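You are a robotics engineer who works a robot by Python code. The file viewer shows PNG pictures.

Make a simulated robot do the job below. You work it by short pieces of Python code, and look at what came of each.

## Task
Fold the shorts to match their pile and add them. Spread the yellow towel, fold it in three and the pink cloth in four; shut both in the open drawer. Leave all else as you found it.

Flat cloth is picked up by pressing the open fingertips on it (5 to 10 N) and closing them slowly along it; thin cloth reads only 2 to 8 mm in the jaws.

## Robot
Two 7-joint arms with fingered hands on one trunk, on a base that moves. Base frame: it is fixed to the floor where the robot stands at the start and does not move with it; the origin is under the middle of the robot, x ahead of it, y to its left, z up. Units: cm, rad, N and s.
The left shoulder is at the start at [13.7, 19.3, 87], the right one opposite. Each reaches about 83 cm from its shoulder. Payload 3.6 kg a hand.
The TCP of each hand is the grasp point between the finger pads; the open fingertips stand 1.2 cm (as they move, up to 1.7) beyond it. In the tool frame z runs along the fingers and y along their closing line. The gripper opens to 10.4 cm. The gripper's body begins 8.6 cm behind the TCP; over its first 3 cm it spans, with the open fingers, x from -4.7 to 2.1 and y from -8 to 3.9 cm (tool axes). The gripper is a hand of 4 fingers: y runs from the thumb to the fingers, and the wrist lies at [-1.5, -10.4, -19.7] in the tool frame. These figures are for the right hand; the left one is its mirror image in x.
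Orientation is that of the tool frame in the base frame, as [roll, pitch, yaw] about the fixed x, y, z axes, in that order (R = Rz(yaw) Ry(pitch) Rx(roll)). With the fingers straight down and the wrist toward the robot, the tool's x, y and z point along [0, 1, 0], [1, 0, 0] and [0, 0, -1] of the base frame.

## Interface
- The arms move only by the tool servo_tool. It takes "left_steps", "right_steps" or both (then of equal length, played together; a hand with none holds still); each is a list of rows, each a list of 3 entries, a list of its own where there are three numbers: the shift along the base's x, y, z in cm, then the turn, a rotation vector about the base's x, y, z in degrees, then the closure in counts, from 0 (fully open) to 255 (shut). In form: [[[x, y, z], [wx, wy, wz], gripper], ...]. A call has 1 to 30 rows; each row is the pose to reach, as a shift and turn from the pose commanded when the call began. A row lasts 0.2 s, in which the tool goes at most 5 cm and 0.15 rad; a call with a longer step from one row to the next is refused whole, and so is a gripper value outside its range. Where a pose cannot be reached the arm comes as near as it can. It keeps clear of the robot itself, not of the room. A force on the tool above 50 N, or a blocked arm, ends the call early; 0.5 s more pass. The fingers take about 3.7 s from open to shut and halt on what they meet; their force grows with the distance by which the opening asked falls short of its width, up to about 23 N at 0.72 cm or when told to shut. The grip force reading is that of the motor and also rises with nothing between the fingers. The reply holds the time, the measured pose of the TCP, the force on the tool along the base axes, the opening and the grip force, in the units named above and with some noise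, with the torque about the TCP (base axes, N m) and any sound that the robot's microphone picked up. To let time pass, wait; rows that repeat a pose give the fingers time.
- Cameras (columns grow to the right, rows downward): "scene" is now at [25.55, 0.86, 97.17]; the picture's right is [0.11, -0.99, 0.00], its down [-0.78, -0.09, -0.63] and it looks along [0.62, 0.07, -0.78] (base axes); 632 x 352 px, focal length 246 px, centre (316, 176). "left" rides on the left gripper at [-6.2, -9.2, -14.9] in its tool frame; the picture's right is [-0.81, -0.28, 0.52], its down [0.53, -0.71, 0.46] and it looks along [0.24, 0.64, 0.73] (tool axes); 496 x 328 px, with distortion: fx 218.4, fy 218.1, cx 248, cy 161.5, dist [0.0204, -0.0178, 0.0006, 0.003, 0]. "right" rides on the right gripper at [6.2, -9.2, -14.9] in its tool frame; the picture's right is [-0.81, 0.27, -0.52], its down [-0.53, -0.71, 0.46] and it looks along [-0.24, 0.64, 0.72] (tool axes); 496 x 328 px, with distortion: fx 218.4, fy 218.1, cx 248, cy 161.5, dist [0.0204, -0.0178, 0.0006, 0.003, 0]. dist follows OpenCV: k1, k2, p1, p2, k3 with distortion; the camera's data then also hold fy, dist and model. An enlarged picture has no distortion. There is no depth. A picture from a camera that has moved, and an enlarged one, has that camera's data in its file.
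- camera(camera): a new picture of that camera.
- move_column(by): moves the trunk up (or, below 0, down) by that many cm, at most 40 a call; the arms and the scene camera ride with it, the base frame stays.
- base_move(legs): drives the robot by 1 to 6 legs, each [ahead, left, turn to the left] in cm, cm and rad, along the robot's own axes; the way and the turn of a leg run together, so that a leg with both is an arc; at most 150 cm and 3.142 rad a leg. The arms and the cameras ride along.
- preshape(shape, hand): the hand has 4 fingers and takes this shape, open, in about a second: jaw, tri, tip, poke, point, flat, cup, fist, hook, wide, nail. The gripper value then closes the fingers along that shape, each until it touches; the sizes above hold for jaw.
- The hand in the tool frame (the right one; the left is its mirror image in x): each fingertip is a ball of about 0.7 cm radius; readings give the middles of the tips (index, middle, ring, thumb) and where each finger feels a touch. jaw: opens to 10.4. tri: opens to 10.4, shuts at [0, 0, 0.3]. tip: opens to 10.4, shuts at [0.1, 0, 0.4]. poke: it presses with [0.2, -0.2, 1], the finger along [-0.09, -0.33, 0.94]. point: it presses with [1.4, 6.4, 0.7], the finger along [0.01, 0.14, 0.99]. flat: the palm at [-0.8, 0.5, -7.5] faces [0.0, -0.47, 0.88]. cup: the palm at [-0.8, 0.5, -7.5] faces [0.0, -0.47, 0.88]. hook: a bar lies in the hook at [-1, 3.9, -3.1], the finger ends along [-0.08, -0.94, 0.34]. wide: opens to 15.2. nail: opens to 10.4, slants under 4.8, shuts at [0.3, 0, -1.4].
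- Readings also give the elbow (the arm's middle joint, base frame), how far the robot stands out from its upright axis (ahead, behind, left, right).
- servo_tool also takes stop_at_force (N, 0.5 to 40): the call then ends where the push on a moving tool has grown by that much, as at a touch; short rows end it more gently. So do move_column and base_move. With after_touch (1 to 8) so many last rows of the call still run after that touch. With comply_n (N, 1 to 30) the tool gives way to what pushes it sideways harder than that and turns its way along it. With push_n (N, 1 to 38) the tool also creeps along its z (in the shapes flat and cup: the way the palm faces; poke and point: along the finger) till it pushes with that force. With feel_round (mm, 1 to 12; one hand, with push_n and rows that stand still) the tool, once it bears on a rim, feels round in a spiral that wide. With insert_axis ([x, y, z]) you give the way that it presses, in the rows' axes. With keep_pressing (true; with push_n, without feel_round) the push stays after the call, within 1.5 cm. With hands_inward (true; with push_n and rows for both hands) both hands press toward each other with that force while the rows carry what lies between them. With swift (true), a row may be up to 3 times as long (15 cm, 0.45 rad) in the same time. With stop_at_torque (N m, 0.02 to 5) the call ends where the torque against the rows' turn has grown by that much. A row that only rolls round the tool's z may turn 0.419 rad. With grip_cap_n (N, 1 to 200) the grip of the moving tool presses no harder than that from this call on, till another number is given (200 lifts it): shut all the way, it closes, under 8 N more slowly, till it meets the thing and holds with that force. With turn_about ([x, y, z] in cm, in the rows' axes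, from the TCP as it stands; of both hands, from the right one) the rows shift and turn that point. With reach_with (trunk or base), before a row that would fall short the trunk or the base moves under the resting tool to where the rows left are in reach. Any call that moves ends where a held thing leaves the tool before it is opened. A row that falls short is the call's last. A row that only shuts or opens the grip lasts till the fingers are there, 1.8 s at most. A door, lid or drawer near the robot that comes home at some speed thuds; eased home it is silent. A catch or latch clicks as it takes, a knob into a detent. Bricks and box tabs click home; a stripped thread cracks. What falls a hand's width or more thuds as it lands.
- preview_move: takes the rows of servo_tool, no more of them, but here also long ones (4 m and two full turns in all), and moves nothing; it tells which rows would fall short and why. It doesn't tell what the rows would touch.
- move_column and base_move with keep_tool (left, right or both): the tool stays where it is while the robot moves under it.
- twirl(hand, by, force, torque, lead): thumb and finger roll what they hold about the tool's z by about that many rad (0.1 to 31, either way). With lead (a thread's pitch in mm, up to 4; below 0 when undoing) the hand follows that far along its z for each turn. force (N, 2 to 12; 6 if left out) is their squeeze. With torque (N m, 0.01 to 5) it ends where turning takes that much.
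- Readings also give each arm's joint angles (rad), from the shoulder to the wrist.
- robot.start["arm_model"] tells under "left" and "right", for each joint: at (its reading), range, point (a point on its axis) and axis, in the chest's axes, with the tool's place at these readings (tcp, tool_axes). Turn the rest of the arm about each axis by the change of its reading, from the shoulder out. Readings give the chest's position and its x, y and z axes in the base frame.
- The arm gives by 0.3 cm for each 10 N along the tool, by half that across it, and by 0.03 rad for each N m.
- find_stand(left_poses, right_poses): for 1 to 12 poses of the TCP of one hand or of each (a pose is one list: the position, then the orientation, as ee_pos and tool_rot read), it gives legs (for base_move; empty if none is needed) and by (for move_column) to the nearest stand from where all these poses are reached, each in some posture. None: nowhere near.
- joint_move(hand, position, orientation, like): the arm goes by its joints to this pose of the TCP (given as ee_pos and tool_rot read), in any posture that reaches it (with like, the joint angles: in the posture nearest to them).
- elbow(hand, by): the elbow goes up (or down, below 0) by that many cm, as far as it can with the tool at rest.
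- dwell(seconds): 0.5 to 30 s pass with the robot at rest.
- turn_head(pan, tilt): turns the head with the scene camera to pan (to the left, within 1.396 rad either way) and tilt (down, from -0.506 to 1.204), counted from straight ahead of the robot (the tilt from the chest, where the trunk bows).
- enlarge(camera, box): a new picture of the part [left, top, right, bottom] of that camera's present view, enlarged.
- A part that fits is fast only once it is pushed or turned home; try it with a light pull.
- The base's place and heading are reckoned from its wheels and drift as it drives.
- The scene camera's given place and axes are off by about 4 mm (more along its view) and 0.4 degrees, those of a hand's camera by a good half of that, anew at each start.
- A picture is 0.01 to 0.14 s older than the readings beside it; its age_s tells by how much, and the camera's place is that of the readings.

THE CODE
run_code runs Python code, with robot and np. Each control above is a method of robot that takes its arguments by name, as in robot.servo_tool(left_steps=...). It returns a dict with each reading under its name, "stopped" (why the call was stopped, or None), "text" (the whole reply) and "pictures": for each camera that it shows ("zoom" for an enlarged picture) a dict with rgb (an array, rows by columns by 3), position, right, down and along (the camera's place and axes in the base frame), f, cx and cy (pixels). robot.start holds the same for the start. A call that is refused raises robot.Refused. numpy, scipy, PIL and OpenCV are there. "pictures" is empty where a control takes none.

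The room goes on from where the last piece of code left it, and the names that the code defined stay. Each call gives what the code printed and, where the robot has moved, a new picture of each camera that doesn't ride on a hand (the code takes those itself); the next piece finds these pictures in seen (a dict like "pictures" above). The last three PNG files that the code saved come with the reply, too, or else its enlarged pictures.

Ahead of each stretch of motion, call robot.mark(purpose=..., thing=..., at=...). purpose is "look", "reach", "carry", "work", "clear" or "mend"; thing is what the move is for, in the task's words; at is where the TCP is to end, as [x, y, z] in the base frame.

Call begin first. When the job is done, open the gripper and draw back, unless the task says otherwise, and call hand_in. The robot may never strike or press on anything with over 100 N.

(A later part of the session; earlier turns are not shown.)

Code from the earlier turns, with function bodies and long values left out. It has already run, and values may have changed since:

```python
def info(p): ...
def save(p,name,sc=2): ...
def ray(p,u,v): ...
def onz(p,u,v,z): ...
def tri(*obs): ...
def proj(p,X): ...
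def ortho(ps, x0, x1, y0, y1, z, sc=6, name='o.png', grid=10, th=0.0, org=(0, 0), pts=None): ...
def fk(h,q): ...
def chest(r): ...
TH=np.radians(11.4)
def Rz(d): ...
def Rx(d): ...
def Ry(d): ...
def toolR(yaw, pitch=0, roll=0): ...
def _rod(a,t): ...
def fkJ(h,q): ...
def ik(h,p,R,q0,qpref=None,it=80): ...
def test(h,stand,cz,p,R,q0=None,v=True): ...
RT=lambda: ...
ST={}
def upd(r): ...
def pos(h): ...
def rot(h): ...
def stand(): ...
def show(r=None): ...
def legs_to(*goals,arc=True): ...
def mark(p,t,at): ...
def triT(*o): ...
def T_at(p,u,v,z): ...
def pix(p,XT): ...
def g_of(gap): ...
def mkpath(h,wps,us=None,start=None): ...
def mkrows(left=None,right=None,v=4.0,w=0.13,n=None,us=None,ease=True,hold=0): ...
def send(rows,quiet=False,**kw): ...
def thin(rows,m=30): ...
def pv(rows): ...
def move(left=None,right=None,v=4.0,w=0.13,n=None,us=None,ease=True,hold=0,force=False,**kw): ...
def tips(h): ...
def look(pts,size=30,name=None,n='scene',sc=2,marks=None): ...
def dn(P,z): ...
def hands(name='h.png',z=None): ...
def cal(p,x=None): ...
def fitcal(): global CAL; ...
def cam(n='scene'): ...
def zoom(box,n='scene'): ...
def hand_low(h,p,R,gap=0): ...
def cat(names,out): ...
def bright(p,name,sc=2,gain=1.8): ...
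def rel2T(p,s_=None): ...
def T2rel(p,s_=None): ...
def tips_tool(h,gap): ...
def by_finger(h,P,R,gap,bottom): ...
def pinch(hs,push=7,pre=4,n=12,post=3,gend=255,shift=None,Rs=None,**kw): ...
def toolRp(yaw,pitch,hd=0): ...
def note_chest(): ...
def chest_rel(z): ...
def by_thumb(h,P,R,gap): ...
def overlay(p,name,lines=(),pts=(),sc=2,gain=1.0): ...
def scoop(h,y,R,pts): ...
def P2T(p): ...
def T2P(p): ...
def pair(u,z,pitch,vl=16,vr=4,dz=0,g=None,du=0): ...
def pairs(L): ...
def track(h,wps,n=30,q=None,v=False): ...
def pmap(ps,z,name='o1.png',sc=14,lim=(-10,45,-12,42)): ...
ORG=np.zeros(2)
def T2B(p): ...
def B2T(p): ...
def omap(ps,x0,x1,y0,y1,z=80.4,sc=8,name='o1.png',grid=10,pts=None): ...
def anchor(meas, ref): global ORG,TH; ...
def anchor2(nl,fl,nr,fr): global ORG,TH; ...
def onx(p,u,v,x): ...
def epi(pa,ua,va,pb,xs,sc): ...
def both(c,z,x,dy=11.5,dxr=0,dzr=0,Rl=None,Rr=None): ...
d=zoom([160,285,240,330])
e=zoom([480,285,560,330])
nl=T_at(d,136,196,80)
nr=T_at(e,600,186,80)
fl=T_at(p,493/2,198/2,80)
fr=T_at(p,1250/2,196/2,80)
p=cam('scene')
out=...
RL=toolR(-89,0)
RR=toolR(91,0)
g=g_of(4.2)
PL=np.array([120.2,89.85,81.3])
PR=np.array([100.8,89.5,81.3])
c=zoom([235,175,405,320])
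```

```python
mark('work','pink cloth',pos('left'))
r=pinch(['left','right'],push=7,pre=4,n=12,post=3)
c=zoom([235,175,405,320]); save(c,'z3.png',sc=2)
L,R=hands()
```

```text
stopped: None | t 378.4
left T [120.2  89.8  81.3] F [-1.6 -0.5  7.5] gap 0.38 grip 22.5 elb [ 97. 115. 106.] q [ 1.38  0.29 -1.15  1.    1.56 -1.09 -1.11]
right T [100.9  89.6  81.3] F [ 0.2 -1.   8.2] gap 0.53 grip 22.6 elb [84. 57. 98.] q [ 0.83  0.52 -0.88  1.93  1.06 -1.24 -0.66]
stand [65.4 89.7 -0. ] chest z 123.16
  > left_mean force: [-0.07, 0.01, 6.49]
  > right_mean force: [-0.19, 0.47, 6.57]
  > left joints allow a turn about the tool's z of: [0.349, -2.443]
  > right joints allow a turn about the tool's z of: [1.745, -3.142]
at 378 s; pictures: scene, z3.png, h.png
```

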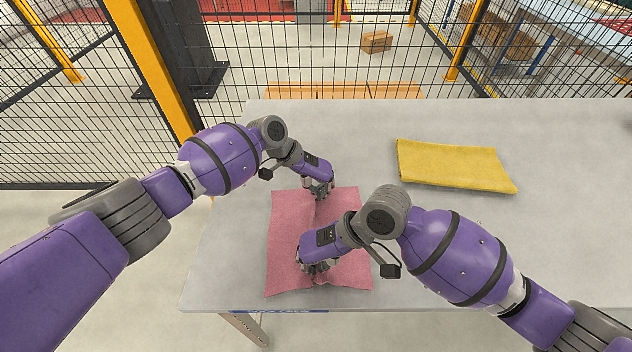

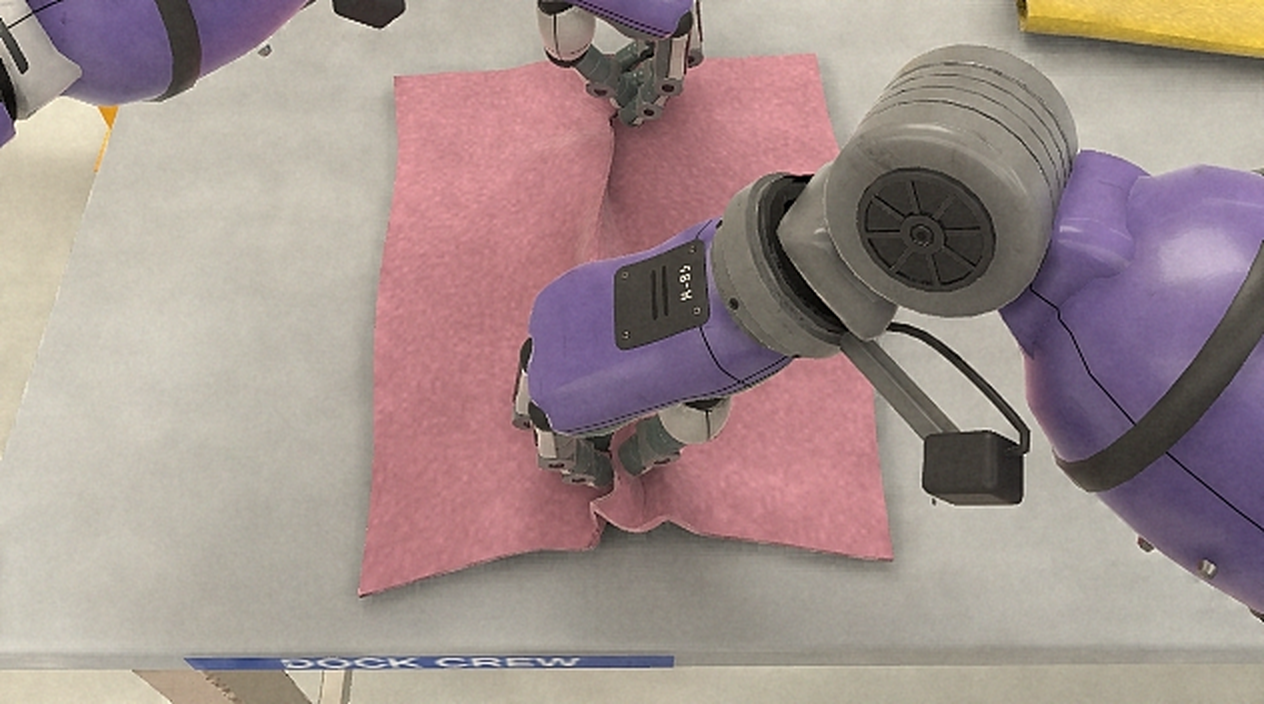

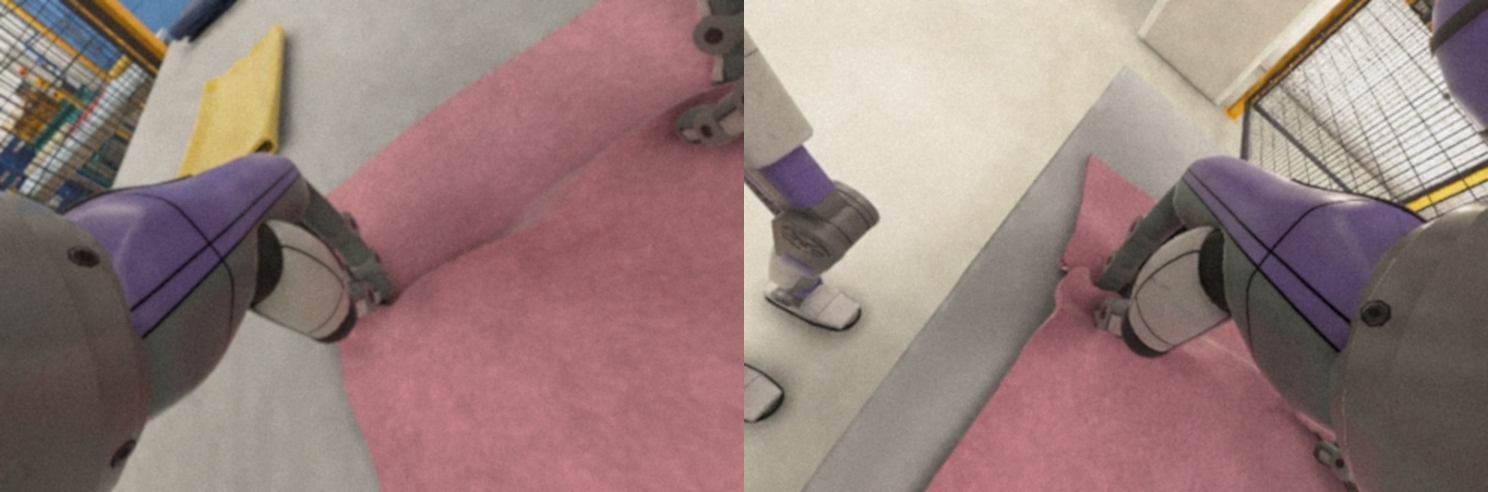

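```python
a=zoom([205,160,305,235],'left'); save(a,'z1.png',sc=2)
b=zoom([295,172,345,212]); save(b,'z2.png',sc=2)
d=zoom([190,160,290,235],'right'); save(d,'z3.png',sc=2)
print(tips('left').round(2),tips('right').round(2),ST['left_fingertips'])
for k,(u,v) in {'FL':(394,77),'FR':(817,54),'NR':(893,559),'NL':(359,595),'L2':(375,300)}.items(): print(k,T_at(c,u/2,v/2,80.35).round(1))
```

```text
[[119.57  89.08  81.04]
 [121.34  89.39  81.17]
 [122.91  89.44  81.23]
 [120.27  89.25  81.47]] [[100.31  90.52  80.87]
 [101.85  90.4   81.06]
 [103.6   90.13  81.24]
 [100.88  88.96  81.25]] [[-0.65, 0.73, 0.25], [1.12, 0.45, 0.12], [2.7, 0.42, 0.06], [0.05, 0.57, -0.18]]
FL [122.6 102.5  80.4]
FR [124.2  78.4  80.4]
NR [96.8 78.3 80.4]
NL [ 95.4 100.7  80.4]
L2 [108.8 101.7  80.4]
at 378 s; pictures: z1.png, z2.png, z3.png
```

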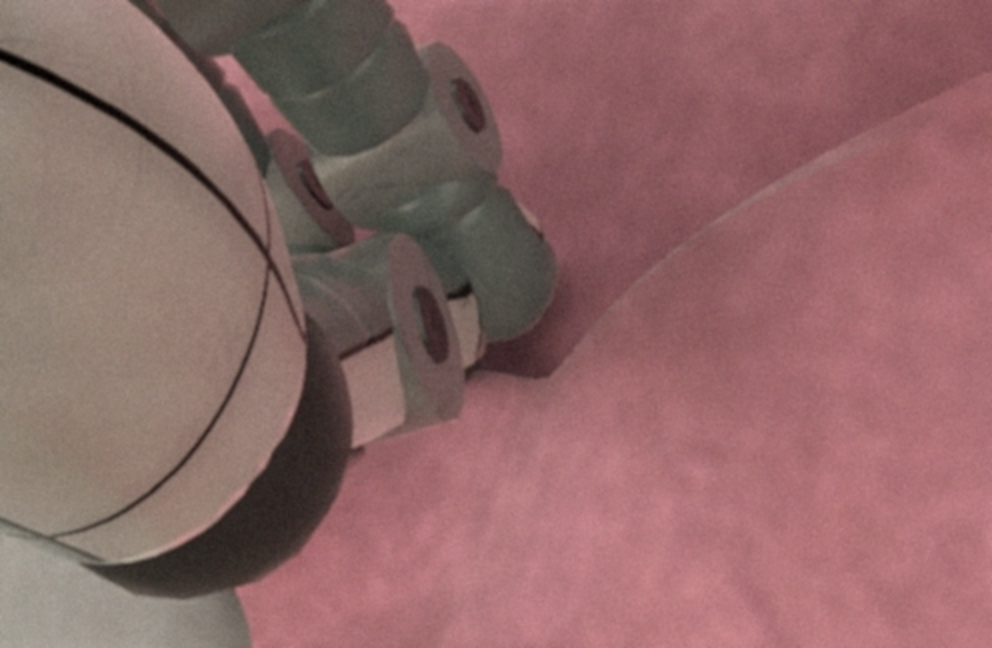

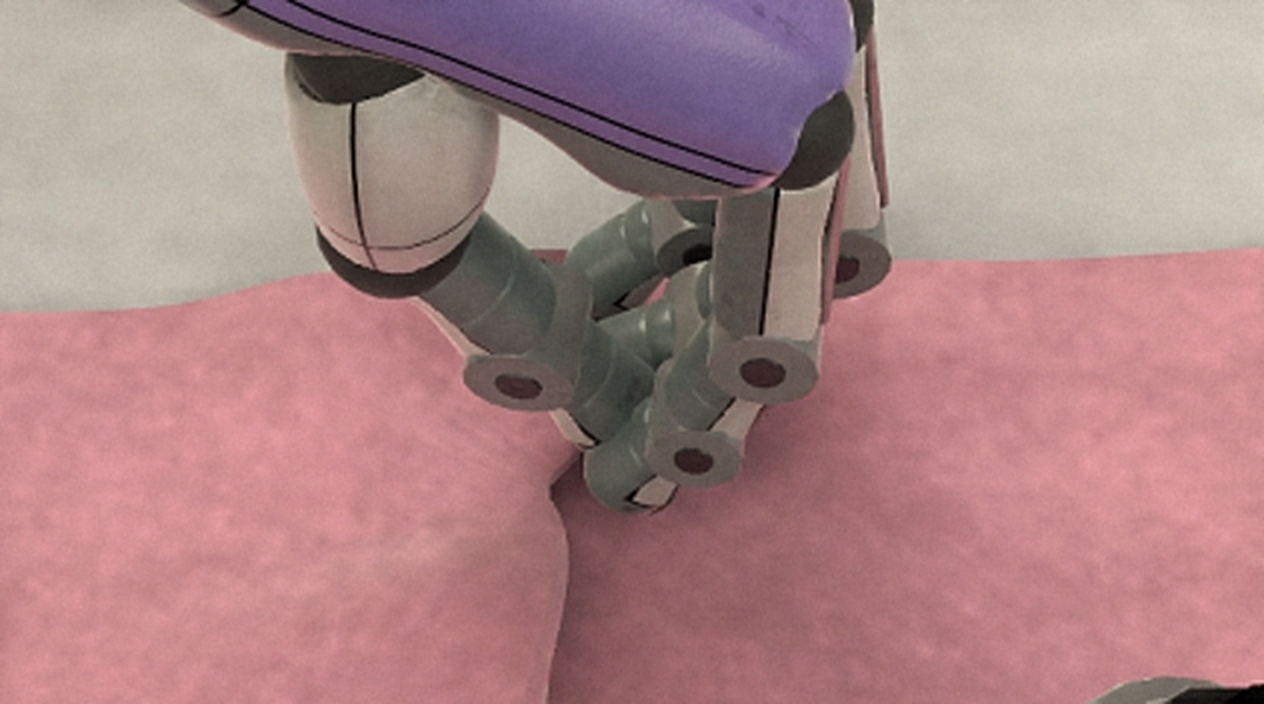

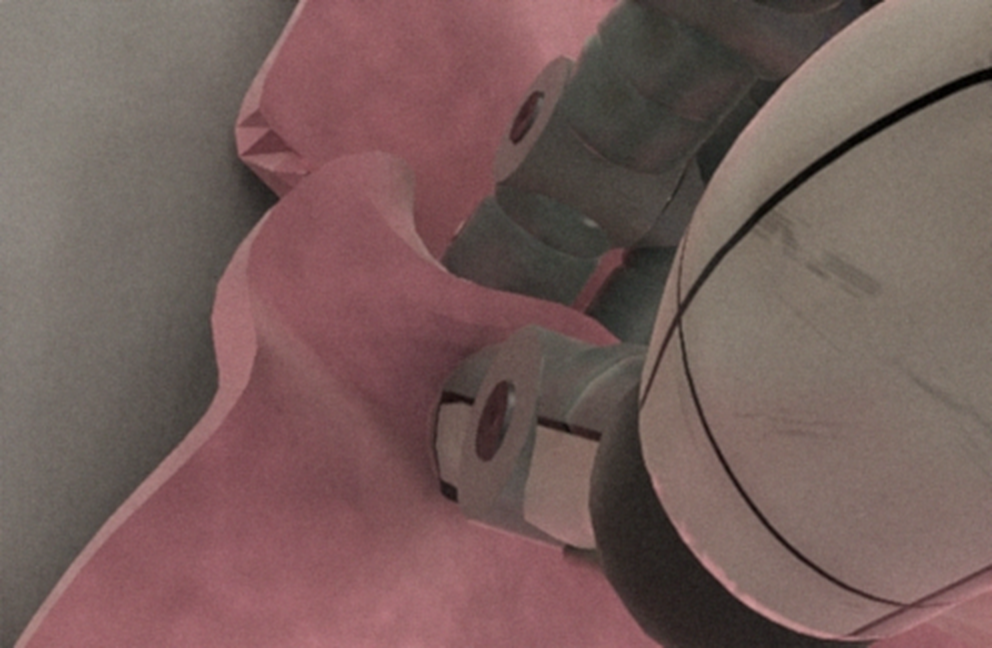

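```python
mark('mend','pink cloth',(120.2,89.8,83))
r=move(left=[((120.2,89.8,82.8),None,g_of(0.8)),((120.2,89.9,83.2),None,g_of(4.0))],right=[((100.9,89.6,81.7),None,255),((100.9,89.6,81.8),None,255)],us=[0.25,1],n=9,ease=False)
a=zoom([190,150,330,260],'left'); save(a,'z1.png',sc=2)
b=zoom([255,172,375,232]); save(b,'z2.png',sc=2)
```

```text
9 rows: every row is in reach
stopped: None | t 380.7
left T [120.2  89.9  82.8] F [-0.1  0.4 -0.2] gap 3.39 grip 0.0 elb [ 97. 116. 107.] q [ 1.39  0.31 -1.15  1.06  1.54 -1.11 -1.06]
right T [100.9  89.5  81.4] F [-0.1 -0.2  0.8] gap 0.45 grip 23.3 elb [84. 57. 98.] q [ 0.83  0.52 -0.88  1.93  1.05 -1.25 -0.66]
stand [65.4 89.8 -0. ] chest z 123.15
  > left joints allow a turn about the tool's z of: [0.524, -3.142]
  > right joints allow a turn about the tool's z of: [1.92, -3.142]
at 381 s; pictures: scene, z1.png, z2.png
```

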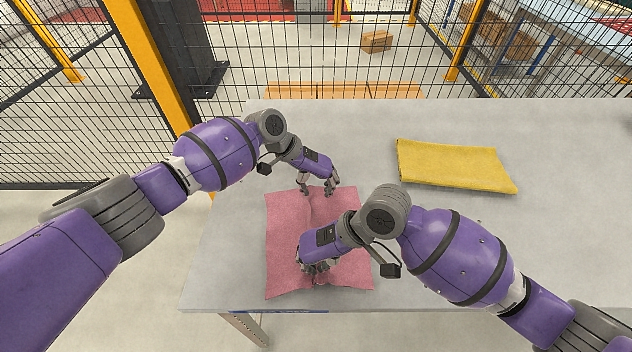

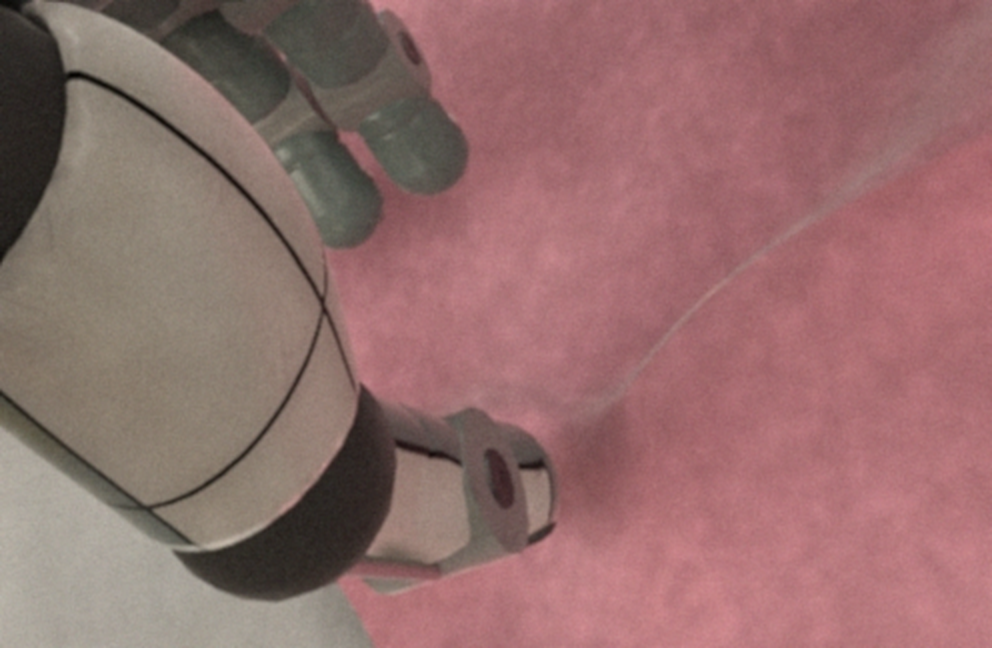

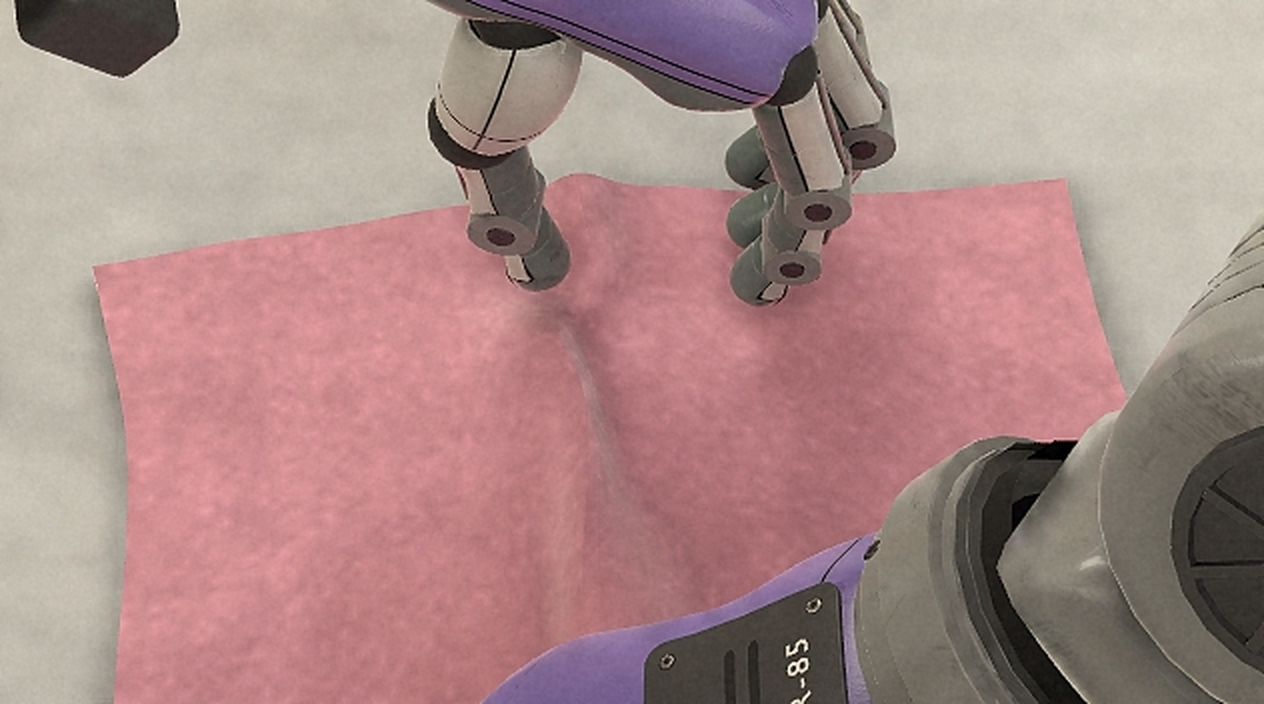

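```python
for k,(u,v,z) in {'FL':(93,267,80.35),'L':(118,370,80.35),'L2':(128,450,80.35),'FR':(1067,180,80.35),'R':(1098,320,80.35),'ridgefar':(580,174,82),'ridge':(570,335,82),'ridge2':(610,480,82)}.items(): print(k,T_at(b,u/2,v/2,z).round(1))
print(tips('left').round(1))
```

```text
FL [121.6 104.3  80.4]
L [118.4 103.2  80.4]
L2 [116.  102.7  80.4]
FR [124.4  78.9  80.4]
R [119.8  78.6  80.4]
ridgefar [123.3  91.7  82. ]
ridge [118.2  91.9  82. ]
ridge2 [114.1  90.9  82. ]
[[119.7  87.2  82.4]
 [121.4  87.2  82.4]
 [122.9  87.3  82.8]
 [120.2  92.6  82.6]]
at 381 s; pictures: none, as the robot has not moved
```

```python
g=g_of(5.4); RL=toolR(-86,0)
mark('mend','pink cloth',(120.0,91.15,81.4))
r=move(left=[((120.0,91.15,83.4),RL,g),((120.0,91.15,83.0),RL,g),((120.0,91.15,81.3),RL,g)],us=[0.4,0.55,1],n=8,ease=False,stop_at_force=2)
print(tips('left').round(1))
b=zoom([255,172,375,232]); save(b,'z1.png',sc=2)
```

```text
8 rows: every row is in reach
stopped: stopped in row 8 (left hand): the force on the tool changed by as much as was asked; the commanded pose now lies on the row's line, as far along as the tool got | t 383.1
left T [120.   91.2  81.5] F [0.2 0.5 1.4] gap 5.35 grip 0.0 elb [ 97. 117. 106.] q [ 1.36  0.35 -1.14  1.09  1.52 -1.07 -1.03]
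right T [100.8  89.5  81.5] F [0.5 0.  0.4] gap 0.45 grip 22.6 elb [84. 57. 98.] q [ 0.83  0.52 -0.88  1.93  1.05 -1.25 -0.65]
stand [65.4 89.7 -0. ] chest z 123.15
  > left joints allow a turn about the tool's z of: [0.524, -3.142]
  > stopped in row 8 (left hand): the force on the tool changed by as much as was asked; the commanded pose now lies on the row's line, as far along as the tool got
[[119.7  87.8  81.1]
 [121.4  87.9  81.1]
 [122.9  87.9  81.5]
 [119.7  94.7  81.3]]
at 383 s; pictures: scene, z1.png
```

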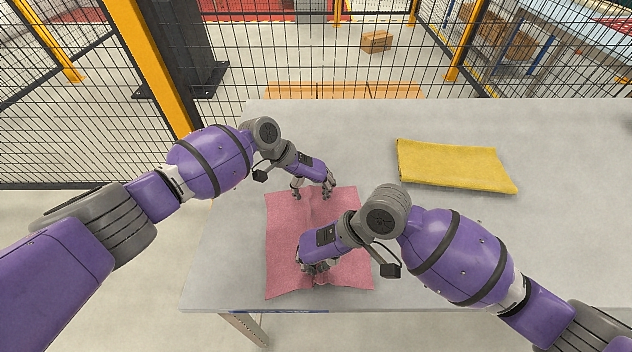

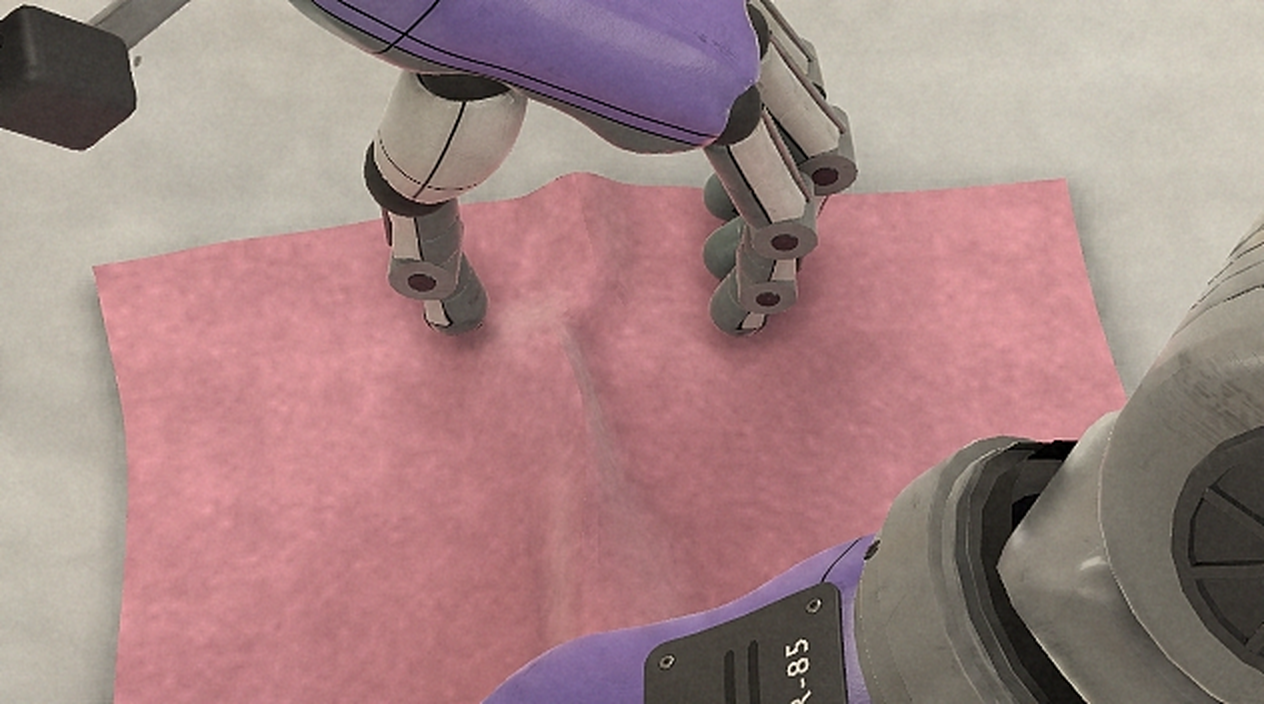

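```python
r=pinch(['left'],push=5,pre=2,n=12,post=3,Rs={'left':toolR(-88,2)})
print(ST['left_fingertips'])
a=zoom([190,150,330,260],'left'); save(a,'z1.png',sc=2)
b=zoom([255,172,375,232]); save(b,'z2.png',sc=2)
```

```text
stopped: None | t 389.8
left T [120.   91.2  81.3] F [-0.6  0.6  4.8] gap 0.98 grip 22.9 elb [ 96. 117. 106.] q [ 1.34  0.34 -1.11  1.05  1.56 -1.08 -1.11]
right T [100.8  89.5  81.5] F [ 0.2 -0.2  0.3] gap 0.45 grip 23.5 elb [84. 57. 98.] q [ 0.83  0.52 -0.88  1.93  1.05 -1.25 -0.65]
stand [65.4 89.7 -0. ] chest z 123.16
  > left_mean force: [-0.05, 0.33, 4.56]
  > right_mean force: [0.25, 0.08, 0.48]
  > left joints allow a turn about the tool's z of: [0.524, -3.142]
[[-0.5, 1.27, 0.26], [1.11, 1.12, 0.36], [2.64, 0.79, 0.0], [-0.09, -0.41, -0.05]]
at 390 s; pictures: scene, z1.png, z2.png
```

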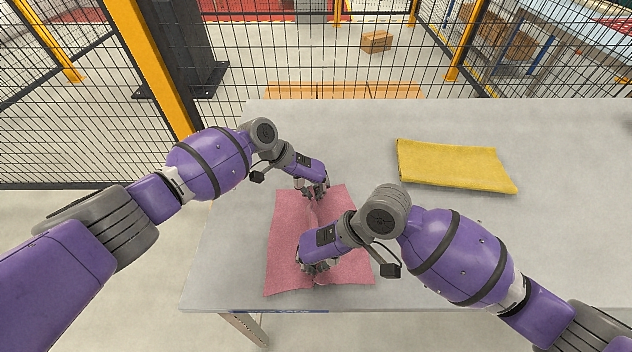

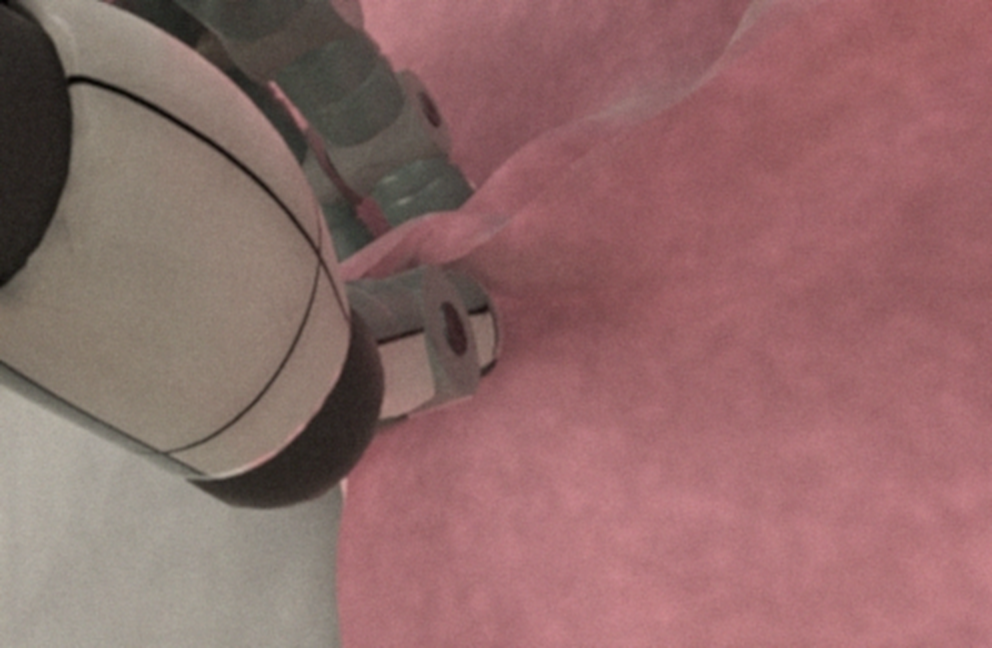

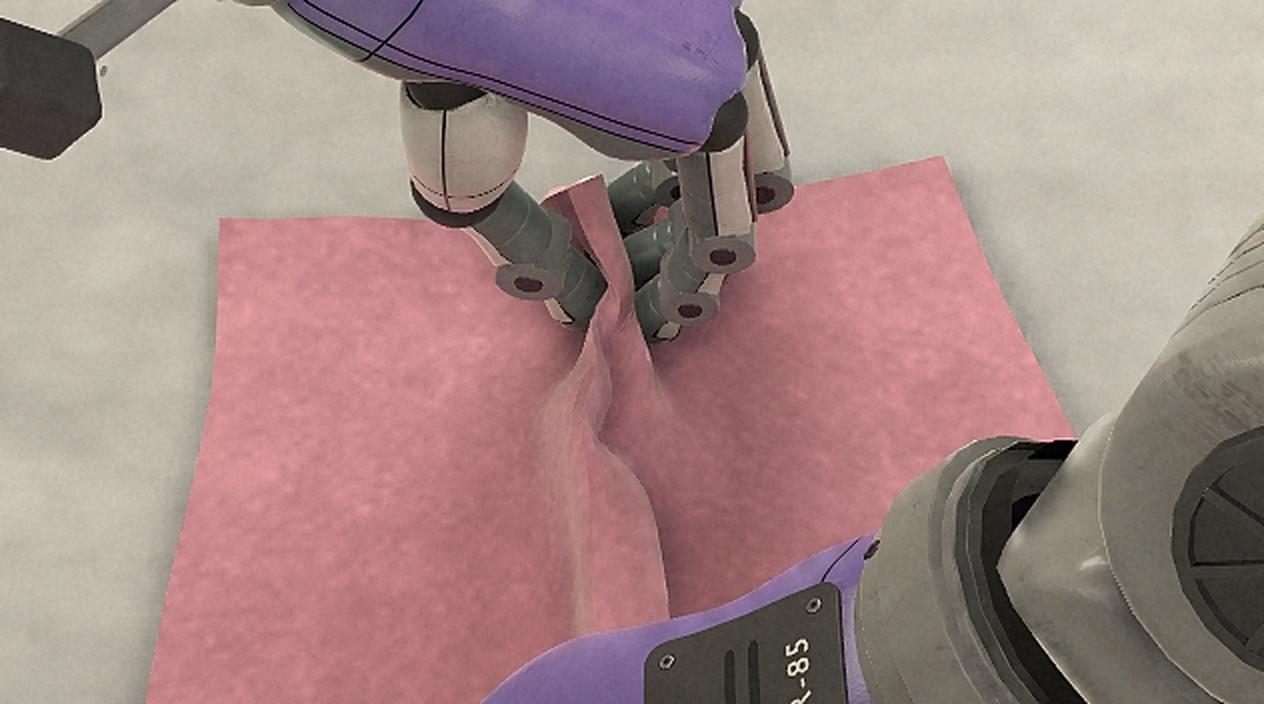

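```python
mark('work','pink cloth',(119.9,84,94.5))
r=move(left=[((120,90.5,87.5),toolR(-90,2),255),((119.9,88.3,93.5),toolR(-90,2),255),((119.9,84,95),toolR(-90,4),255)],
       right=[((100.8,89.5,88),toolR(90,0),255),((100.8,88.3,94.5),toolR(90,0),255),((100.8,84,96),toolR(90,-4),255)],n=14)
p=cam('scene')
b=zoom([250,130,420,300]); save(b,'z2.png',sc=2)
L,R=hands()
```

```text
14 rows: every row is in reach
stopped: None | t 393.0
left T [119.9  84.   94.8] F [-0.   0.5 -0.4] gap 0.66 grip 23.0 elb [100. 115. 111.] q [ 1.53  0.27 -1.09  1.21  1.56 -1.22 -0.82]
right T [100.8  84.   95.9] F [ 0.2 -0.1 -0.5] gap 0.45 grip 22.6 elb [ 89.  53. 103.] q [ 1.05  0.64 -0.71  2.21  1.31 -1.57 -0.39]
stand [65.4 89.7 -0. ] chest z 123.17
  > left joints allow a turn about the tool's z of: [0.698, -3.142]
  > right joints allow a turn about the tool's z of: [0.873, -3.142]
at 395 s; pictures: scene, z2.png, h.png
```

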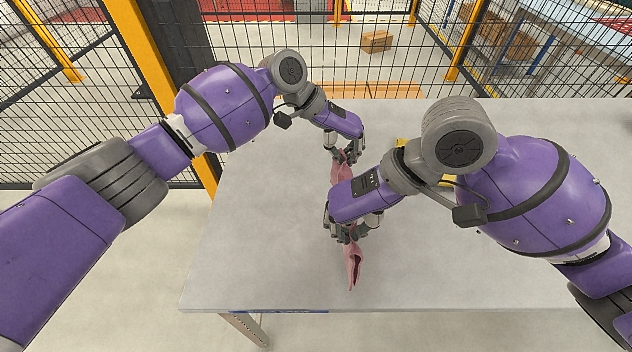

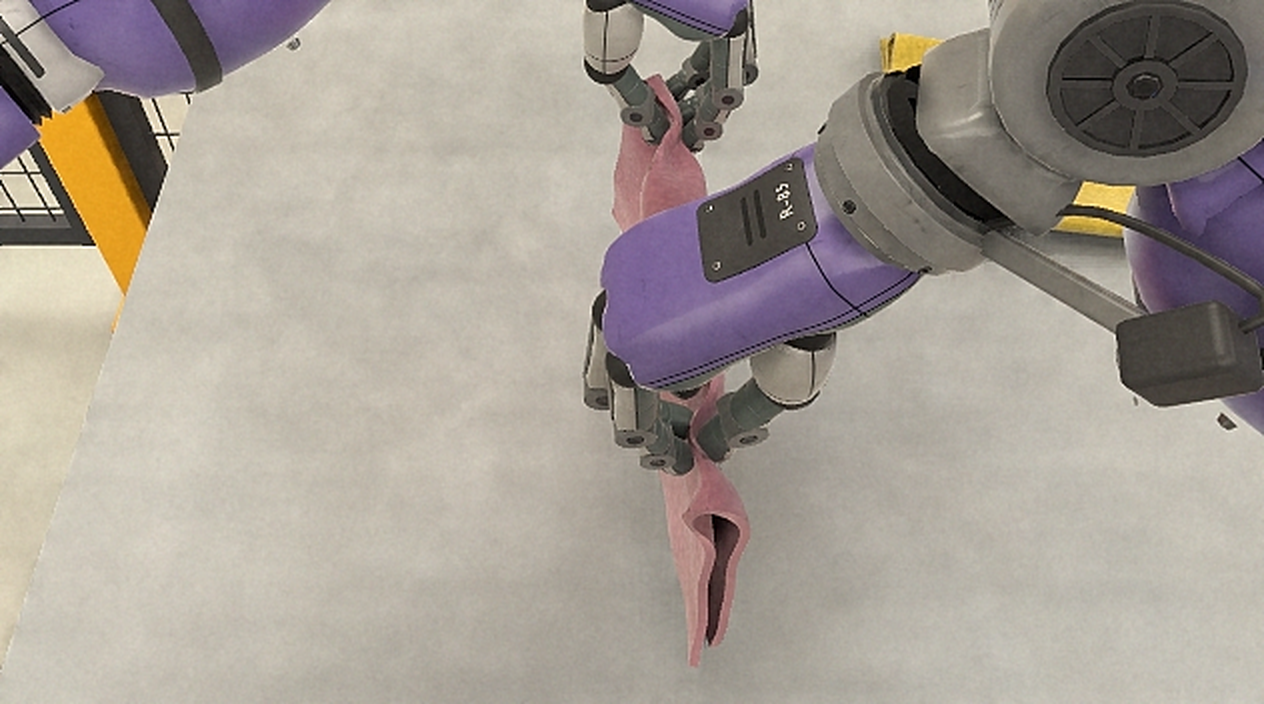

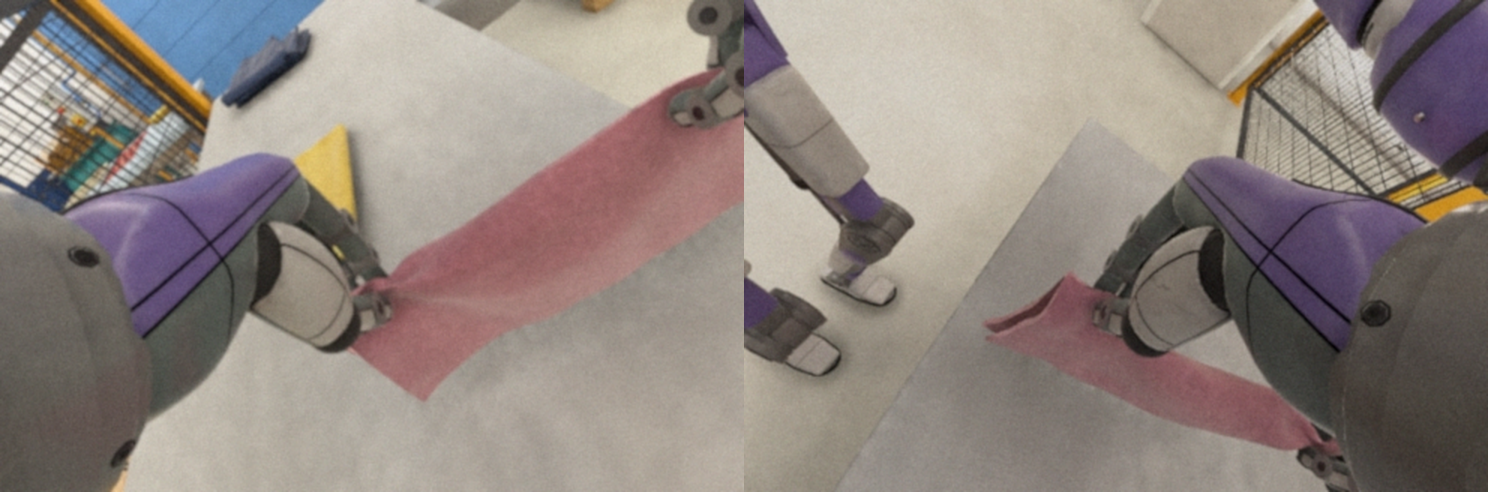

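```python
print(triT((b,695/2,665/2),(R,241/1.5,326/1.5)),triT((b,715/2,645/2),(R,244/1.5,340/1.5)))
print(triT((b,715/2,513/2),(R,326/1.5,276/1.5)))
mark('work','pink cloth',(119.9,97,82.6))
r=move(left=[((119.9,85.3,91.8),toolR(-90,6),255),((119.9,91.3,86.3),toolR(-90,14),255),((119.9,96.8,82.7),toolR(-90,22),255)],
       right=[((100.8,85.5,92.8),toolR(90,-4),255),((100.8,91.8,86.8),toolR(90,-10),255),((100.8,97.8,82.7),toolR(90,-16),255)],n=15)
p=cam('scene')
b=zoom([230,160,410,320]); save(b,'z2.png',sc=2)
omap([b],88,130,72,112,z=80.7,sc=18,grid=5)
L,R=hands()
```

```text
(array([96.1, 83.3, 82.4]), [0.03, 0.03]) (array([96.9, 82.4, 82.9]), [0.03, 0.03])
(array([97.7, 83.9, 96.2]), [0.1, 0.1])
15 rows: every row is in reach
stopped: None | t 398.4
left T [120.   96.8  82.7] F [ 0.2  0.7 -0.4] gap 0.59 grip 22.8 elb [ 94. 120. 104.] q [ 1.22  0.43 -0.84  0.92  1.89 -1.23 -1.56]
right T [100.9  97.9  82.8] F [-0.1  0.   0.4] gap 0.45 grip 23.2 elb [91. 67. 98.] q [ 1.06  0.18 -1.12  1.76  0.81 -1.52 -0.33]
stand [65.4 89.7 -0. ] chest z 123.14
  > left joints allow a turn about the tool's z of: [0.349, -0.873]
  > right joints allow a turn about the tool's z of: [1.92, -1.745]
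at 398 s; pictures: scene, z2.png, o1.png, h.png
```

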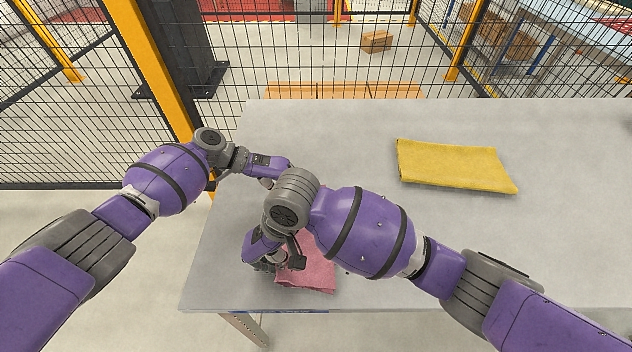

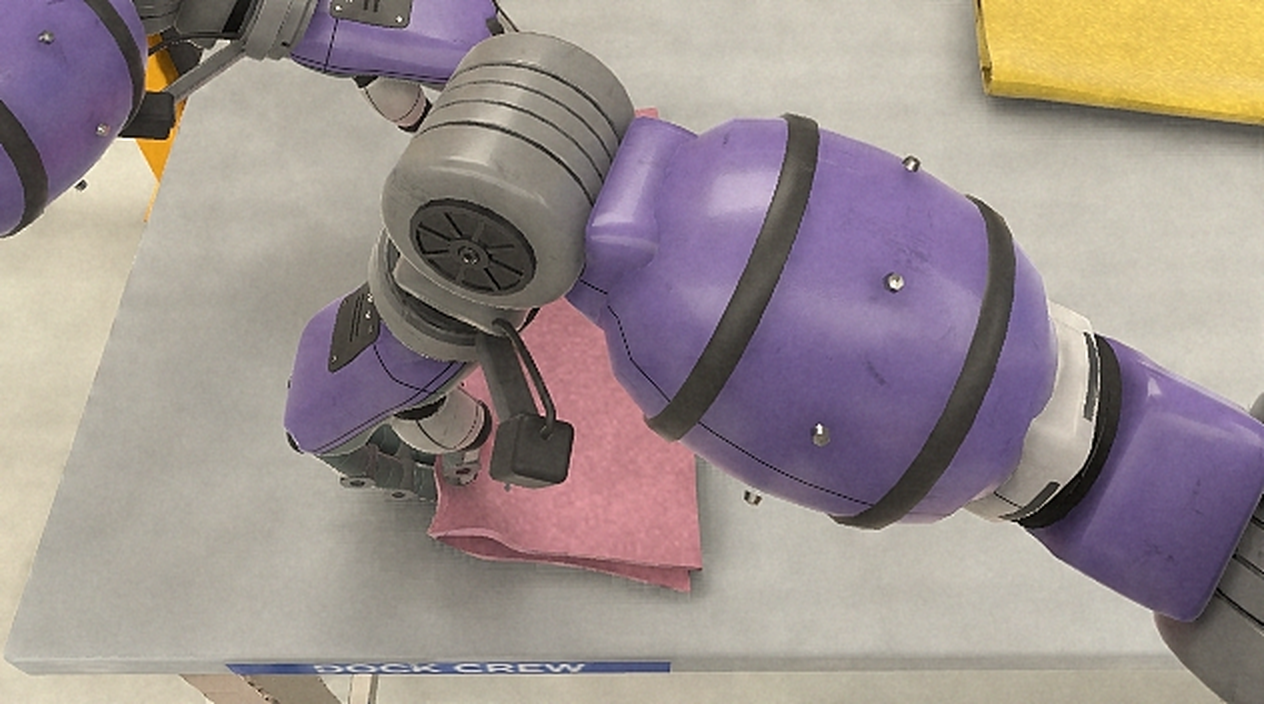

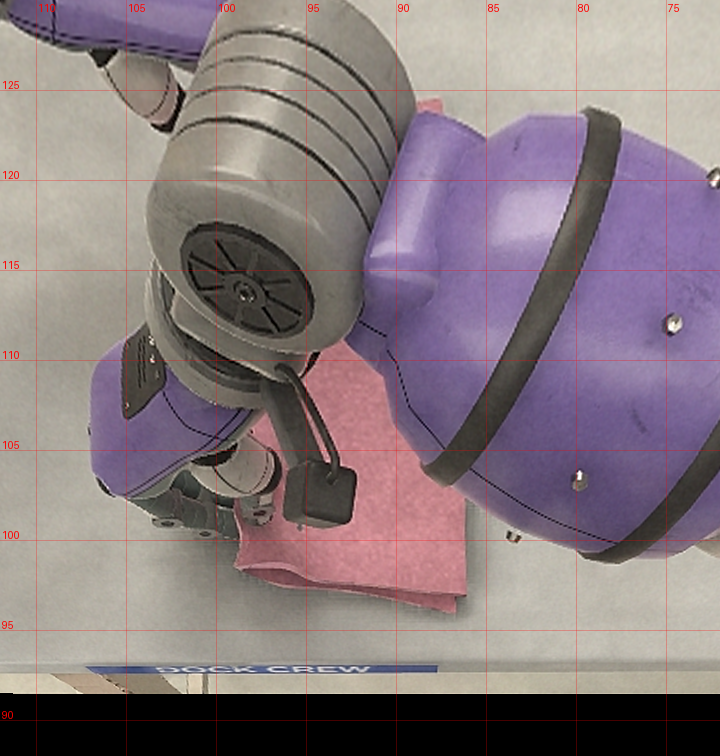

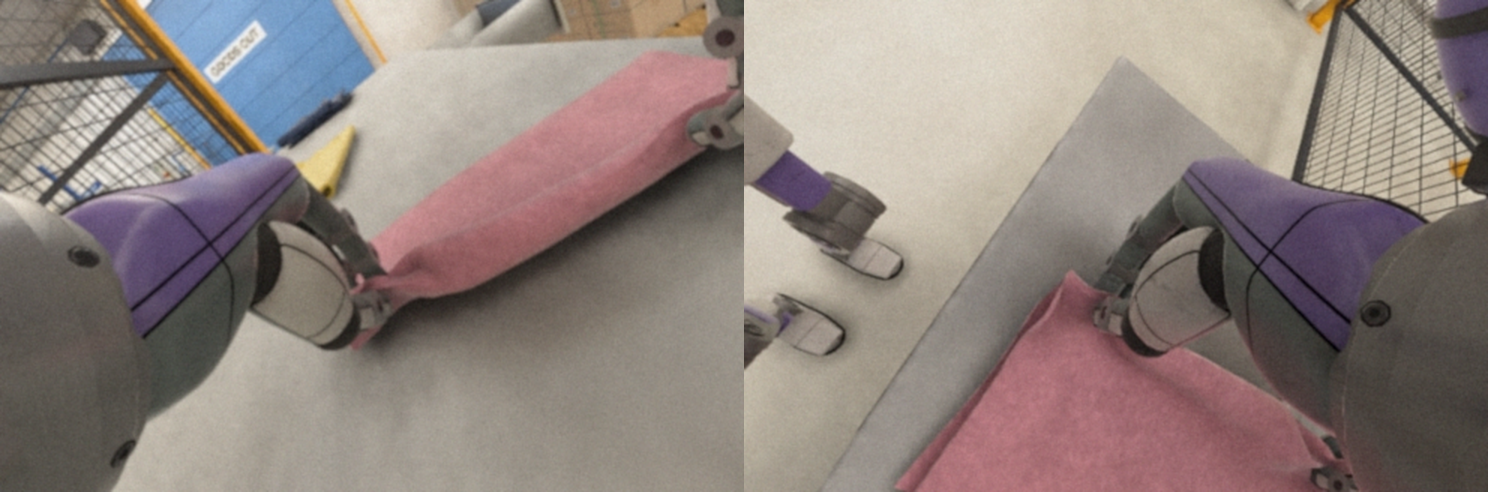

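```python
mark('work','pink cloth',(111.7,97.3,82.7))
r=robot.base_move(legs=[[-8.3,0.6,0]]); upd(r); show(r)
p=cam('scene')
b=zoom([230,150,410,310]); save(b,'z2.png',sc=2)
omap([b],83,125,72,112,z=80.7,sc=18,grid=5)
L,R=hands()
```

```text
stopped: None | t 400.0
left T [111.9  97.5  82.7] F [-0.   0.5 -0.3] gap 0.56 grip 23.0 elb [ 86. 121. 104.] q [ 1.22  0.43 -0.84  0.91  1.9  -1.24 -1.57]
right T [92.8 98.5 82.7] F [ 0.   0.  -0.3] gap 0.45 grip 23.2 elb [83. 68. 98.] q [ 1.06  0.18 -1.12  1.76  0.81 -1.52 -0.33]
stand [57.4 90.1  0. ] chest z 123.14
at 400 s; pictures: scene, z2.png, o1.png, h.png
```

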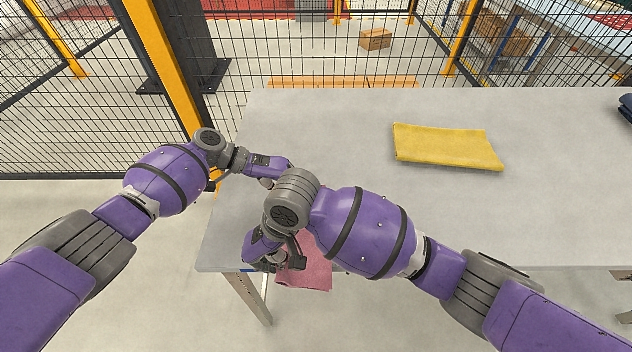

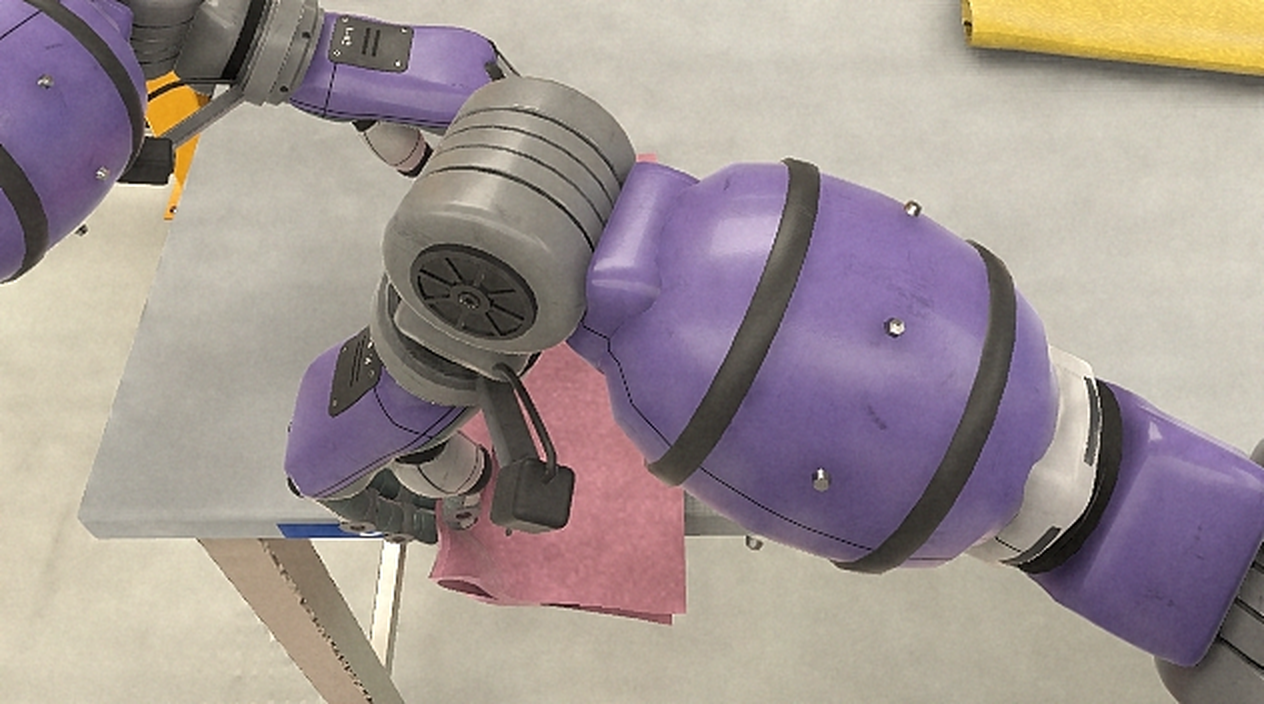

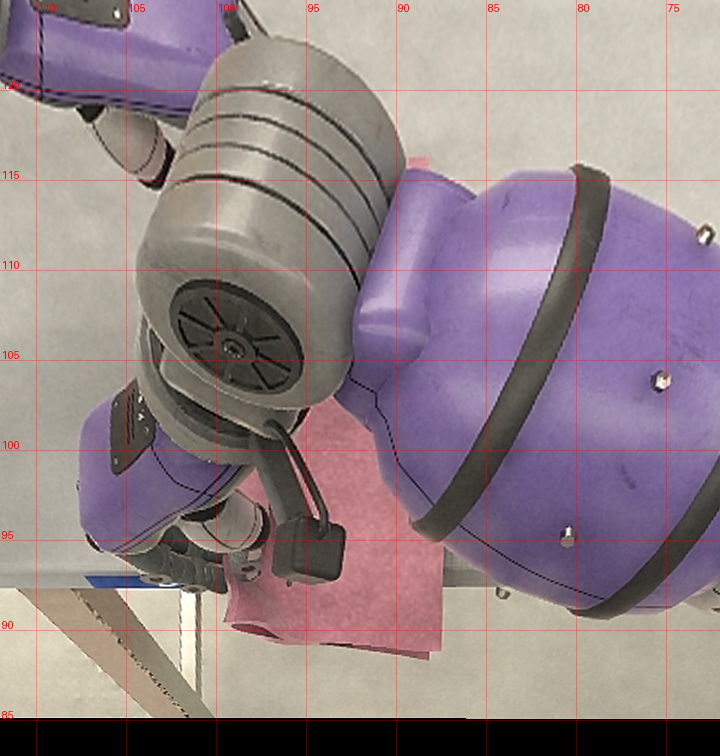

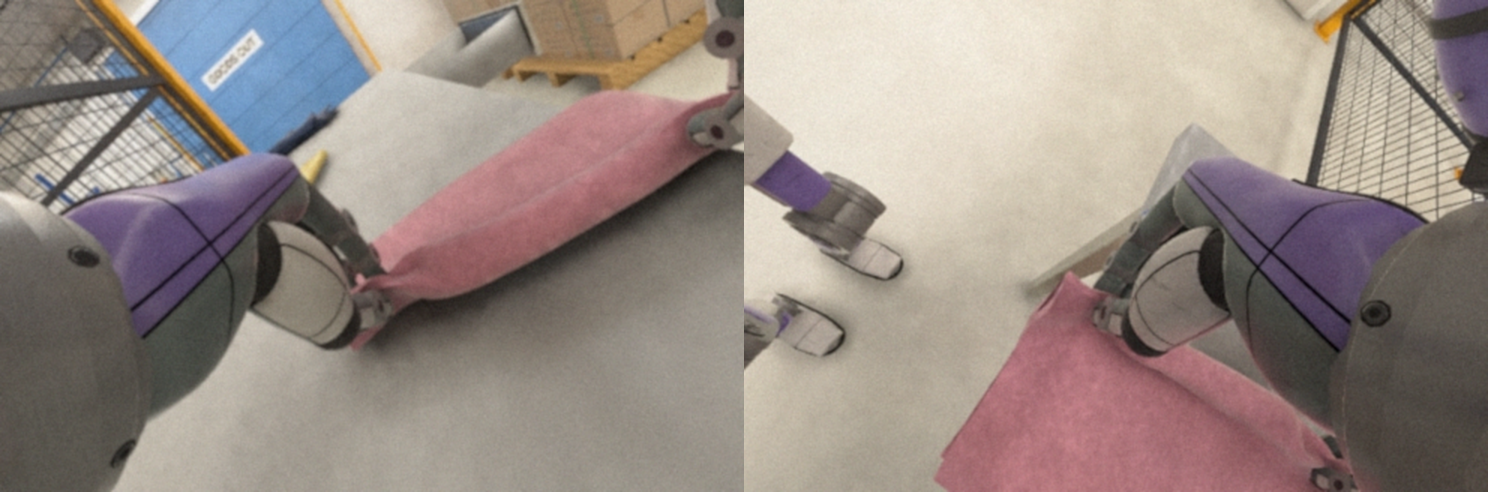

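```python
g=g_of(4.0); g2=g_of(5.0)
mark('clear','pink cloth',(86,102,83))
WL=[((111.9,99.0,83.0),toolR(-90,20),g_of(2.6)),((111.8,100.0,86),toolR(-86,18),g),((104,103,90),toolR(-62,30),g2),((91,104,88),toolR(-42,50),g2),((86.5,101.5,82.5),toolR(-35,68),g2)]
WR=[((92.8,100.0,83.0),toolR(90,-14),g_of(2.6)),((92.6,100.6,86),toolR(86,-8),g),((91,93,90),toolR(64,18),g2),((88,88,88),toolR(44,48),g2),((86.5,87.5,82.5),toolR(35,68),g2)]
rows=mkrows(left=WL,right=WR,us=[0.2,0.34,0.56,0.8,1],n=28,ease=False)
ok=pv(rows)
```

```text
28 rows: every row is in reach
at 400 s; pictures: scene
```

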